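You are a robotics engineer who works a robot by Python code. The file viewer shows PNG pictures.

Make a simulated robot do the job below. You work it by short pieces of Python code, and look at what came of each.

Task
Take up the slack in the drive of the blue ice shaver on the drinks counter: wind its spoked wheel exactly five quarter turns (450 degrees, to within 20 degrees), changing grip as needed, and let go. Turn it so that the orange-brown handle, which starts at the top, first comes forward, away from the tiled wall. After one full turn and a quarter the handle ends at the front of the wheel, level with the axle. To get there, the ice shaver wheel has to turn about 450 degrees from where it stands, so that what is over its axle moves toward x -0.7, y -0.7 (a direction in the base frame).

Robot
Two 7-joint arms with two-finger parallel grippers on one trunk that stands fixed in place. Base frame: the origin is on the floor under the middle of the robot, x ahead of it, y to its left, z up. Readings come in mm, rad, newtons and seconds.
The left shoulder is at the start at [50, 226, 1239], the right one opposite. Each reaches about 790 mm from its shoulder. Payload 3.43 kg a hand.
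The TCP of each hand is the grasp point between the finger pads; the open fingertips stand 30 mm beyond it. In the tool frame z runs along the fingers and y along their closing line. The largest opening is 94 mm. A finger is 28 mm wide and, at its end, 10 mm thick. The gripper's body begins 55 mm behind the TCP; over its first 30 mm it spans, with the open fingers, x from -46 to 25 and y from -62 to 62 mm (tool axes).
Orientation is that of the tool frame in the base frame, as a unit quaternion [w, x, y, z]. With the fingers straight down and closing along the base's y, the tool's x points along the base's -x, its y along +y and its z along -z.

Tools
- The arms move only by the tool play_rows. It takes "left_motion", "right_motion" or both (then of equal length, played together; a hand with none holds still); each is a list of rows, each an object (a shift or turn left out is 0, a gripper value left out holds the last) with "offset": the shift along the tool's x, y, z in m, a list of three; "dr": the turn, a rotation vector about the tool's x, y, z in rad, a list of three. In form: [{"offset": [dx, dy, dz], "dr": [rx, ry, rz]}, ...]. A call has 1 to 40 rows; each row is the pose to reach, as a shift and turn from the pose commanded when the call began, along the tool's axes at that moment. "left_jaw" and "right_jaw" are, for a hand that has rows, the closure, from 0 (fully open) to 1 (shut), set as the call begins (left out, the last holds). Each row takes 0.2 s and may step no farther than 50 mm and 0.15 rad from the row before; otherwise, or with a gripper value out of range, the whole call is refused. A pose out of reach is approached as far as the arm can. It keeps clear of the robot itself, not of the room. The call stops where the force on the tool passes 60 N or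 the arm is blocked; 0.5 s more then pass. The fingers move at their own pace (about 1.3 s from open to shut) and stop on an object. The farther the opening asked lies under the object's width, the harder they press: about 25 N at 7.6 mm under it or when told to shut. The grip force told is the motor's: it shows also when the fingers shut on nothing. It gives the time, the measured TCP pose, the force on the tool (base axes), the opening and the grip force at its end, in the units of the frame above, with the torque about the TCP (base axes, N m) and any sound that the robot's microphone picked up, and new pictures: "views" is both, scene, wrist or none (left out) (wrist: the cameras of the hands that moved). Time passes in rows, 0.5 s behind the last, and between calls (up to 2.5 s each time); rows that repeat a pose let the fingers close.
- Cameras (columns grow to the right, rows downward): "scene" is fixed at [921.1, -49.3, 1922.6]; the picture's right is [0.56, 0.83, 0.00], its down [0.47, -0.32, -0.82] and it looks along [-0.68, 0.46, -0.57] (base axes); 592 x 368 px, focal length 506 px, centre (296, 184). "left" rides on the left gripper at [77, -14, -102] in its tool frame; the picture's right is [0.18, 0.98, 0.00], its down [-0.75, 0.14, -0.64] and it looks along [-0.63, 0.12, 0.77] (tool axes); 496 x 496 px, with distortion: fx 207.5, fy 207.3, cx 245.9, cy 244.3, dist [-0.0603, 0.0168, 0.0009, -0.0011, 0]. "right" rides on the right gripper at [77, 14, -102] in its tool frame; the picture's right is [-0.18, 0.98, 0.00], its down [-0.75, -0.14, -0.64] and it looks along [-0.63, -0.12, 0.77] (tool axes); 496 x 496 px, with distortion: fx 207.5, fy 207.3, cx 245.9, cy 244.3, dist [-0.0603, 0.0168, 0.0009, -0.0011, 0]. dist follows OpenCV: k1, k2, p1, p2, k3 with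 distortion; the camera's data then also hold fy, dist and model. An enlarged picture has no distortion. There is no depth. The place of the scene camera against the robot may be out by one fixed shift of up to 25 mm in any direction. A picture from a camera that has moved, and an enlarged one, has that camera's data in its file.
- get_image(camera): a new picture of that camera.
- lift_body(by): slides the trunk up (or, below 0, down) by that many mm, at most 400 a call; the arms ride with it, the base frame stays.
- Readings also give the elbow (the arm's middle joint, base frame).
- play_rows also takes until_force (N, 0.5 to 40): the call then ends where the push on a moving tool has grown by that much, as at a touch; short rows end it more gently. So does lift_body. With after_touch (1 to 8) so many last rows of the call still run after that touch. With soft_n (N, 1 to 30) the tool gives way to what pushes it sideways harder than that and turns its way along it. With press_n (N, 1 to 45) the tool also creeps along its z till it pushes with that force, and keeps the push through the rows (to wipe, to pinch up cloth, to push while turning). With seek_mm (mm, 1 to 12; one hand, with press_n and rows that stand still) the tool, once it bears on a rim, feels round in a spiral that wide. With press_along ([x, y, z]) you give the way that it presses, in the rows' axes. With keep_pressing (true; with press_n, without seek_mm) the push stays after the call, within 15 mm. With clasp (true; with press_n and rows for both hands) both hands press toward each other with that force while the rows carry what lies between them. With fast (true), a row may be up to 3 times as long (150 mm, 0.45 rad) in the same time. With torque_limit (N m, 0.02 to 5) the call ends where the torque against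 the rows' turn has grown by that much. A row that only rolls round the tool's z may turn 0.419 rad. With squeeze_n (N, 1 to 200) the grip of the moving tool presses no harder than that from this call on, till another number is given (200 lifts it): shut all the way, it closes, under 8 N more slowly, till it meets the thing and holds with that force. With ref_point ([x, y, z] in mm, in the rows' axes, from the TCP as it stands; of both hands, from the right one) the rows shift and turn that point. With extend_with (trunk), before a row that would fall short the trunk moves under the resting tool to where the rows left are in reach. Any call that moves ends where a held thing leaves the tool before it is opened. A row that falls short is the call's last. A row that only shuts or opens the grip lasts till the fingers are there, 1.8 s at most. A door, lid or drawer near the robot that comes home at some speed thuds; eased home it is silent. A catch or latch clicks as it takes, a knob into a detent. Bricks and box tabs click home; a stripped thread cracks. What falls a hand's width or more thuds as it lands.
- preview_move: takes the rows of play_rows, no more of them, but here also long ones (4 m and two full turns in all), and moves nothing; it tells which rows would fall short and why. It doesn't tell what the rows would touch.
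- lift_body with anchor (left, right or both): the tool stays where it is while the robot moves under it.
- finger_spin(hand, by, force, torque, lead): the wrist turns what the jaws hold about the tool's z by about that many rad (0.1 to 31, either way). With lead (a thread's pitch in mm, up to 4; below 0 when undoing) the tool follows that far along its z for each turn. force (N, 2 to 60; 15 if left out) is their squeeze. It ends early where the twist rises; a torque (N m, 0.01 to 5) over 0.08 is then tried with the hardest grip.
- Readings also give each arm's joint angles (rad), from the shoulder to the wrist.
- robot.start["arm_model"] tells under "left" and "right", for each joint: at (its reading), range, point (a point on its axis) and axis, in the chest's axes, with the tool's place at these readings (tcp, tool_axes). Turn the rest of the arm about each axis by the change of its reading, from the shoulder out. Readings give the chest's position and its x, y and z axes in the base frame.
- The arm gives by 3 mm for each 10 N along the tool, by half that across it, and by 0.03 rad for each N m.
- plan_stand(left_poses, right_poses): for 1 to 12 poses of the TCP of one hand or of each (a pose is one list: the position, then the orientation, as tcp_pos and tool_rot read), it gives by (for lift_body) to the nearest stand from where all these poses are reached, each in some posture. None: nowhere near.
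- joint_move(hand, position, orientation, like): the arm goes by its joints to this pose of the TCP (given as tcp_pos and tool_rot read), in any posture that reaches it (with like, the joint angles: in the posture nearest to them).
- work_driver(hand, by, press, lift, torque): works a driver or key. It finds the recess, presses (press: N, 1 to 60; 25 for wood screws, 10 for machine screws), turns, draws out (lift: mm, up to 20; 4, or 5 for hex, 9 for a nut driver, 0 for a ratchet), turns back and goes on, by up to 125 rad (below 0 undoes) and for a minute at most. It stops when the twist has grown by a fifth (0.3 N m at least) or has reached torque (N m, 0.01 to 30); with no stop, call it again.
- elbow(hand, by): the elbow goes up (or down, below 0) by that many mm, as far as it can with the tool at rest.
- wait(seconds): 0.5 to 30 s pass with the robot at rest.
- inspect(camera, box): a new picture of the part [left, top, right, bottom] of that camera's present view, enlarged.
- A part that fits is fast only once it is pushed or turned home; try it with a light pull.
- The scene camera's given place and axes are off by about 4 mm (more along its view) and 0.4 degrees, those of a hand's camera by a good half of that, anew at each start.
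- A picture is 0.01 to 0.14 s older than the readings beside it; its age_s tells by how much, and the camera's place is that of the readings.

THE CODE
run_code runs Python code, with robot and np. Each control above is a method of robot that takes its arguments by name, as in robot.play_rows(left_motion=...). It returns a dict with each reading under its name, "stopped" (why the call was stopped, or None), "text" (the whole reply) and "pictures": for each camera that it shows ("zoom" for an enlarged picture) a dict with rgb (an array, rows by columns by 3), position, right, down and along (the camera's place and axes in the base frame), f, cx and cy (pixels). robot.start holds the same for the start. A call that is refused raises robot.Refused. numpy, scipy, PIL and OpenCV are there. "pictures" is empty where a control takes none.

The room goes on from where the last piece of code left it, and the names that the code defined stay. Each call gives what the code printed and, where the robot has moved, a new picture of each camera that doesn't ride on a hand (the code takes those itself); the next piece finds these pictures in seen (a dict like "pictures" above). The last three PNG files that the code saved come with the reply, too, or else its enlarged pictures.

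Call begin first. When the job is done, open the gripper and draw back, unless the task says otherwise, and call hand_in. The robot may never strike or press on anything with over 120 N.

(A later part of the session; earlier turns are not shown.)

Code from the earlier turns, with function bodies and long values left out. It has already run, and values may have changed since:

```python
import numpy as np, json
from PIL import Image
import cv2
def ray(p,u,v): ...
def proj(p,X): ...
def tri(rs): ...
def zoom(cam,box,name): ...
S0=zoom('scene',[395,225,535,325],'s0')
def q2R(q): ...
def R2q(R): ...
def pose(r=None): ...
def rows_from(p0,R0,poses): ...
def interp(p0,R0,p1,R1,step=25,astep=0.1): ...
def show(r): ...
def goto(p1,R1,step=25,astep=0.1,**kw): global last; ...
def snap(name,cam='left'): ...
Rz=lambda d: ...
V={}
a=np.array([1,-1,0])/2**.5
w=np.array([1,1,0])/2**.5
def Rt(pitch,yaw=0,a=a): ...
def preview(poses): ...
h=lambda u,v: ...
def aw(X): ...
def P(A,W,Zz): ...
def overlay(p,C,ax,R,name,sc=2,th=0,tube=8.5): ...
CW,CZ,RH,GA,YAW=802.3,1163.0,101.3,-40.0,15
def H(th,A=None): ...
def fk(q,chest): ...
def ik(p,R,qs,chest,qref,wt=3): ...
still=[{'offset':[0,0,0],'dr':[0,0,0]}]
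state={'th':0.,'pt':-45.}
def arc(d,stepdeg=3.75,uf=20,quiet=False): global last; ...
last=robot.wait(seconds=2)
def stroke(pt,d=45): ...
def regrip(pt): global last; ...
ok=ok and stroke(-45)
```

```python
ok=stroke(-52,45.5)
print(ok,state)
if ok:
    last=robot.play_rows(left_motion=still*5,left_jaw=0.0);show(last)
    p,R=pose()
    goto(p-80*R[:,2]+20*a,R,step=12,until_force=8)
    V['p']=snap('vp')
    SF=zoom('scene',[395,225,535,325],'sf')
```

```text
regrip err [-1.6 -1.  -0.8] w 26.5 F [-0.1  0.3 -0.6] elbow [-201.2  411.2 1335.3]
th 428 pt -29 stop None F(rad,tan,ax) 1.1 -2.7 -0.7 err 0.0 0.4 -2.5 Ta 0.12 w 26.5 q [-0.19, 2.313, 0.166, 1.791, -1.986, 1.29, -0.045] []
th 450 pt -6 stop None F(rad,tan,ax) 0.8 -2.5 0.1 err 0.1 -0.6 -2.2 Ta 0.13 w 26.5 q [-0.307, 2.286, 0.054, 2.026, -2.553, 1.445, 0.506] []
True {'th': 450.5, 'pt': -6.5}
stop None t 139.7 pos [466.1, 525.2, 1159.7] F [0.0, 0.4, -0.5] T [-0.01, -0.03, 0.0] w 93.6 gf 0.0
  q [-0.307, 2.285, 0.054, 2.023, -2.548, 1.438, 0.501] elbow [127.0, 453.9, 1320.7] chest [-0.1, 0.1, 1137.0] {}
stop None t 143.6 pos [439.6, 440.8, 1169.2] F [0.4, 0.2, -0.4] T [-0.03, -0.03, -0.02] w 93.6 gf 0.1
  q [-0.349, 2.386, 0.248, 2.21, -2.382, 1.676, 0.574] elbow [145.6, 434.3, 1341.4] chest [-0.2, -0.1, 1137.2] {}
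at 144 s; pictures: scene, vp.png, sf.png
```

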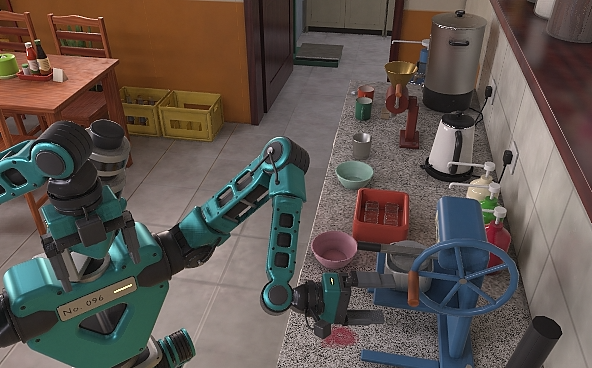

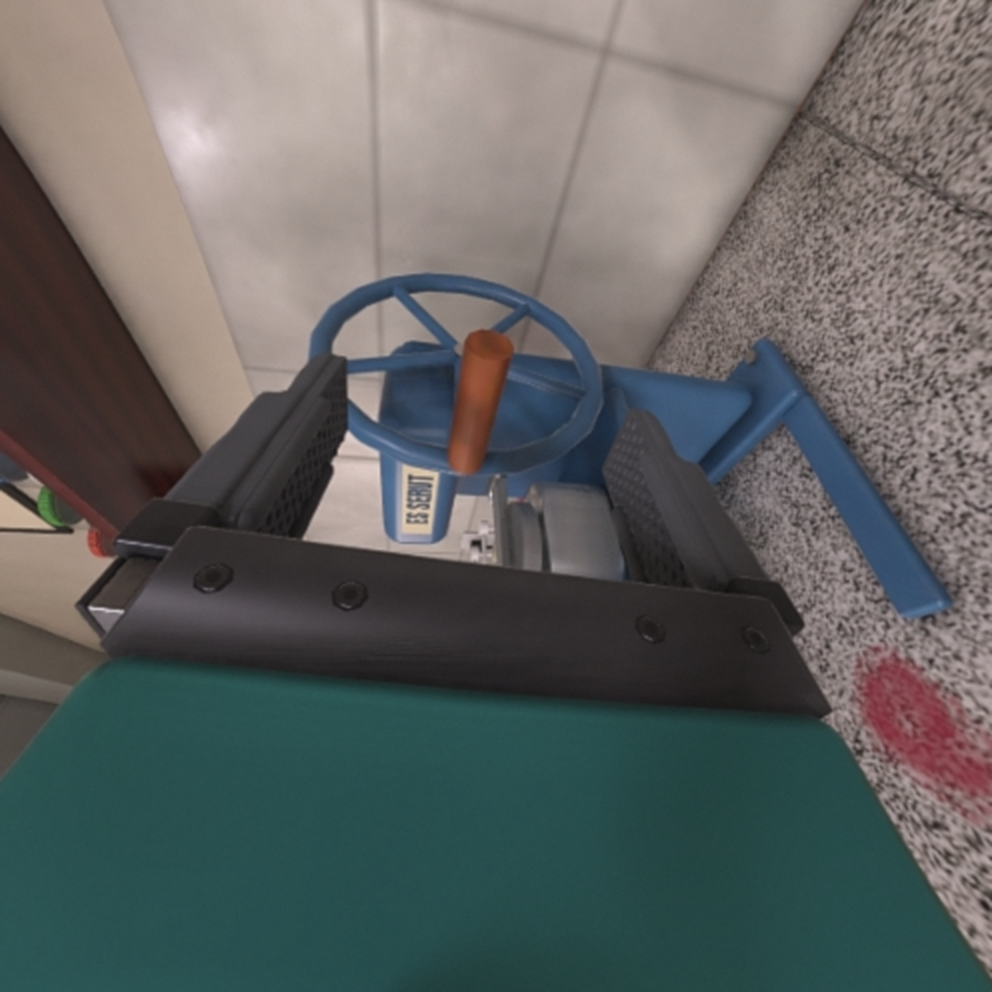

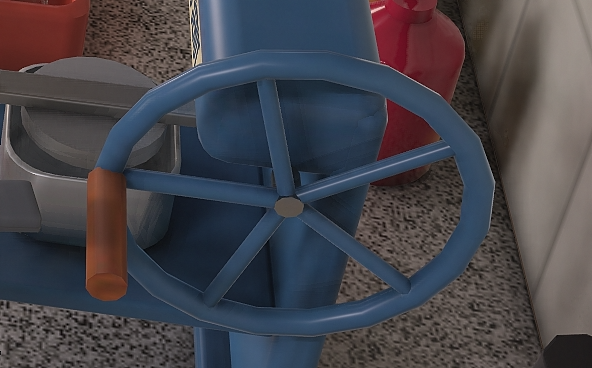

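```python
goto(P(25,560,1270),Rt(-35,5),step=20)
last=robot.wait(seconds=5);show(last)
SG=zoom('scene',[395,225,535,325],'sg')
LG=robot.get_image(camera='left')['pictures']['left']
def ang(p,uv_tip,uv_hub):
    o,d=ray(p,*uv_hub); hb=o+d*((-92-o@a)/(d@a))
    o,d=ray(p,*uv_tip); t=o+d*((-11-o@a)/(d@a))
    v=t-hb; return np.degrees(np.arctan2(-v@w,v[2])),np.hypot(v@w,v[2])
print('start',ang(S0,(338,176),(289,207)),'end',ang(SF,(106,287),(289,207)))
o,d=ray(V['p'],*h(488,346));t=o+d*((-10-o@a)/(d@a));print('hand cam',aw(t),np.degrees(np.arctan2(802-t@w,t[2]-1163)))
print('change after wait',np.abs(cv2.blur(SG['rgb'],(5,5)).astype(int)-cv2.blur(SF['rgb'],(5,5)))[:,80:].max())
s0=robot.start['pictures']['scene']['rgb'];s1=robot.get_image(camera='scene')['pictures']['scene']['rgb']
df=np.clip(np.abs(s0.astype(int)-s1)*3,0,255).astype(np.uint8)
Image.fromarray(np.hstack([s0[:,280:],s1[:,280:],df[:,280:]])).resize((1872,736),Image.LANCZOS).save('cmp.png')
overlay(LG,P(-98,802.3,1163),a,101.3,'of',th=90)
print(last['right_tcp_pos'],last['right_force'])
```

```text
stop None t 145.5 pos [415.0, 377.4, 1270.9] F [-0.4, -0.4, 0.4] T [-0.01, 0.02, 0.04] w 93.6 gf 0.1
  q [-0.063, 2.363, 0.565, 1.981, -1.639, 1.583, -0.07] elbow [82.2, 432.3, 1360.6] chest [0.3, 0.3, 1137.7] {}
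stop None t 150.5 pos [415.1, 377.6, 1270.6] F [0.7, 0.4, 0.3] T [0.0, -0.01, -0.01] w 93.6 gf 0.0
  q [-0.063, 2.361, 0.564, 1.983, -1.641, 1.581, -0.068] elbow [83.8, 431.6, 1358.1] chest [0.3, 0.5, 1137.7] {}
start (np.float64(0.7107320992238473), np.float64(101.22154935361397)) end (np.float64(88.12131374837007), np.float64(98.15652894061344))
hand cam [ -10.   698.7 1165.6] 88.53946214500345
change after wait 36
[283.5, 1.8, 1390.5] [-0.9, 0.3, 0.1]
at 150 s; pictures: scene, sg.png, cmp.png, of.png
```

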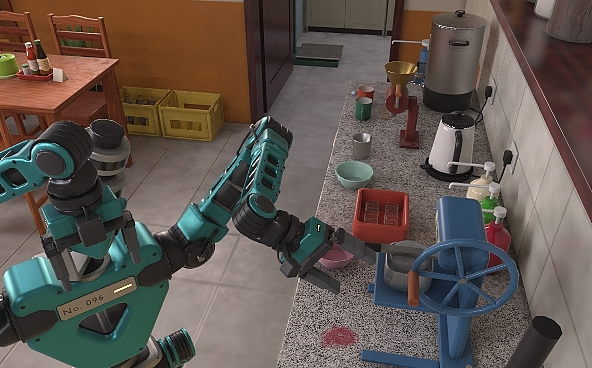

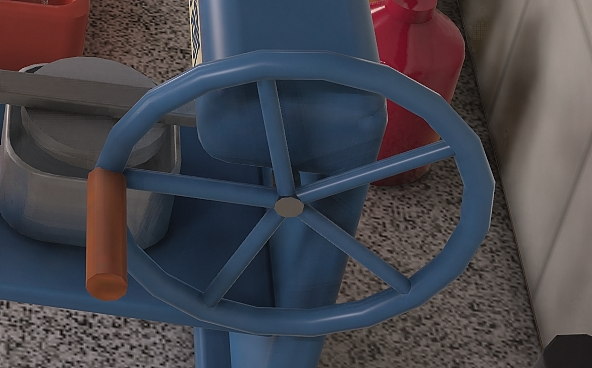

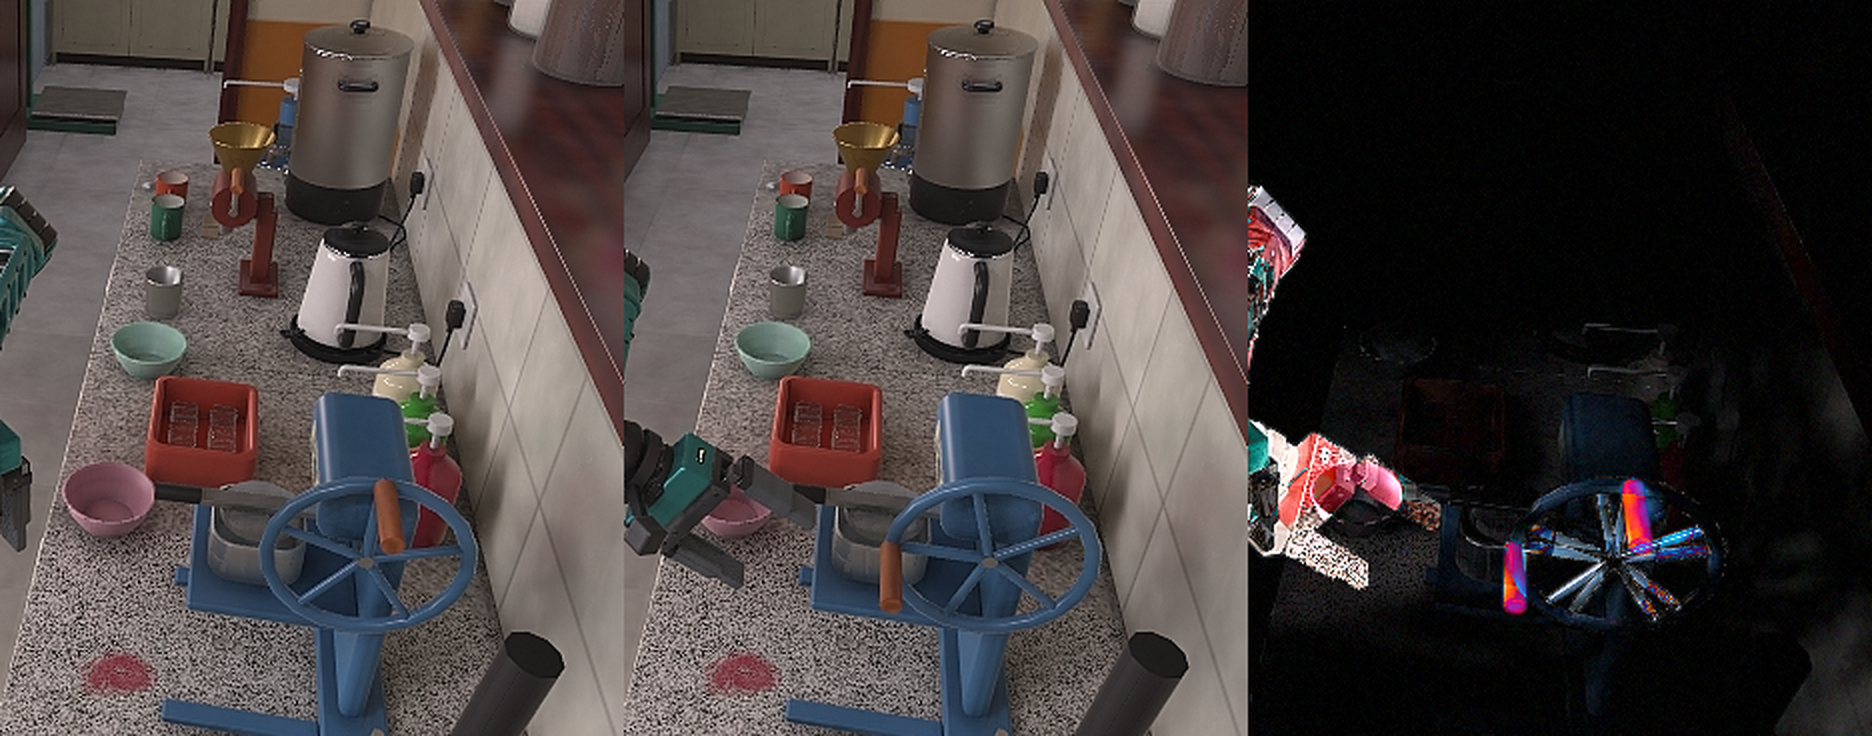

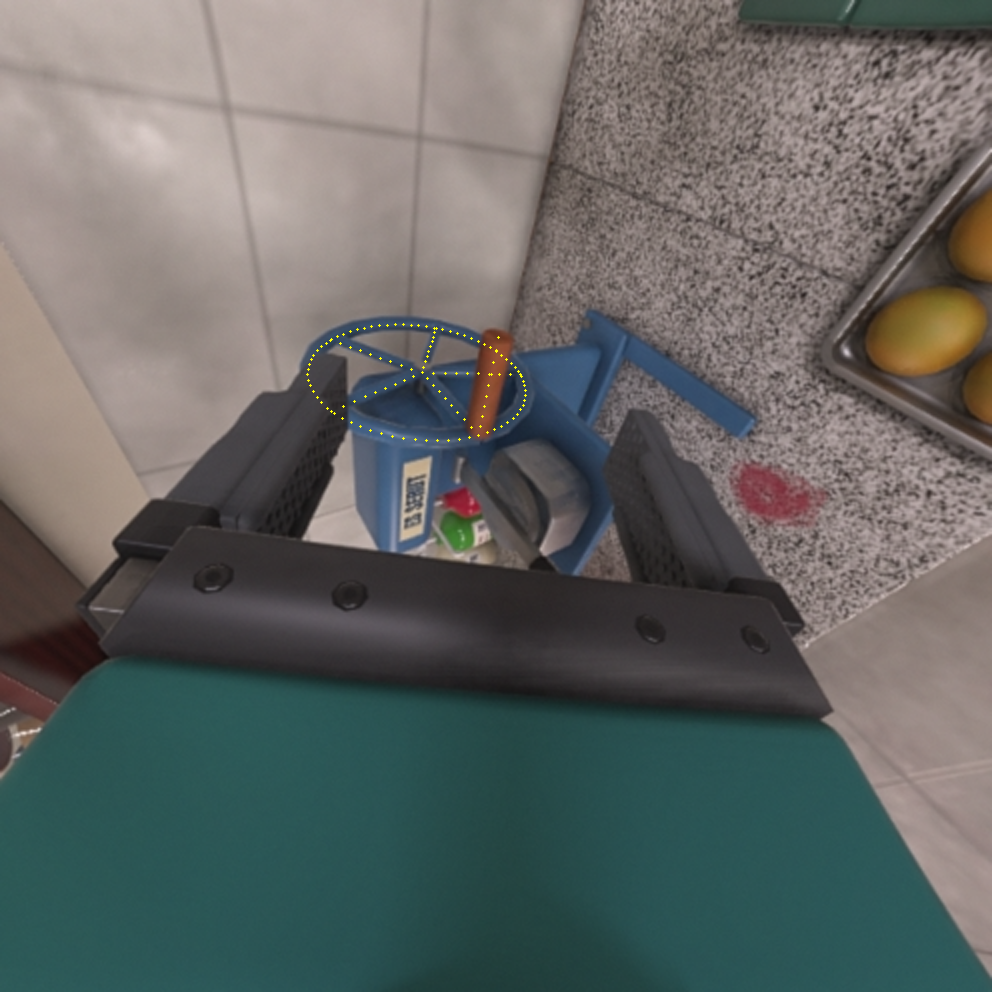

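Request:
hand_in()

```text
Handed in.
```

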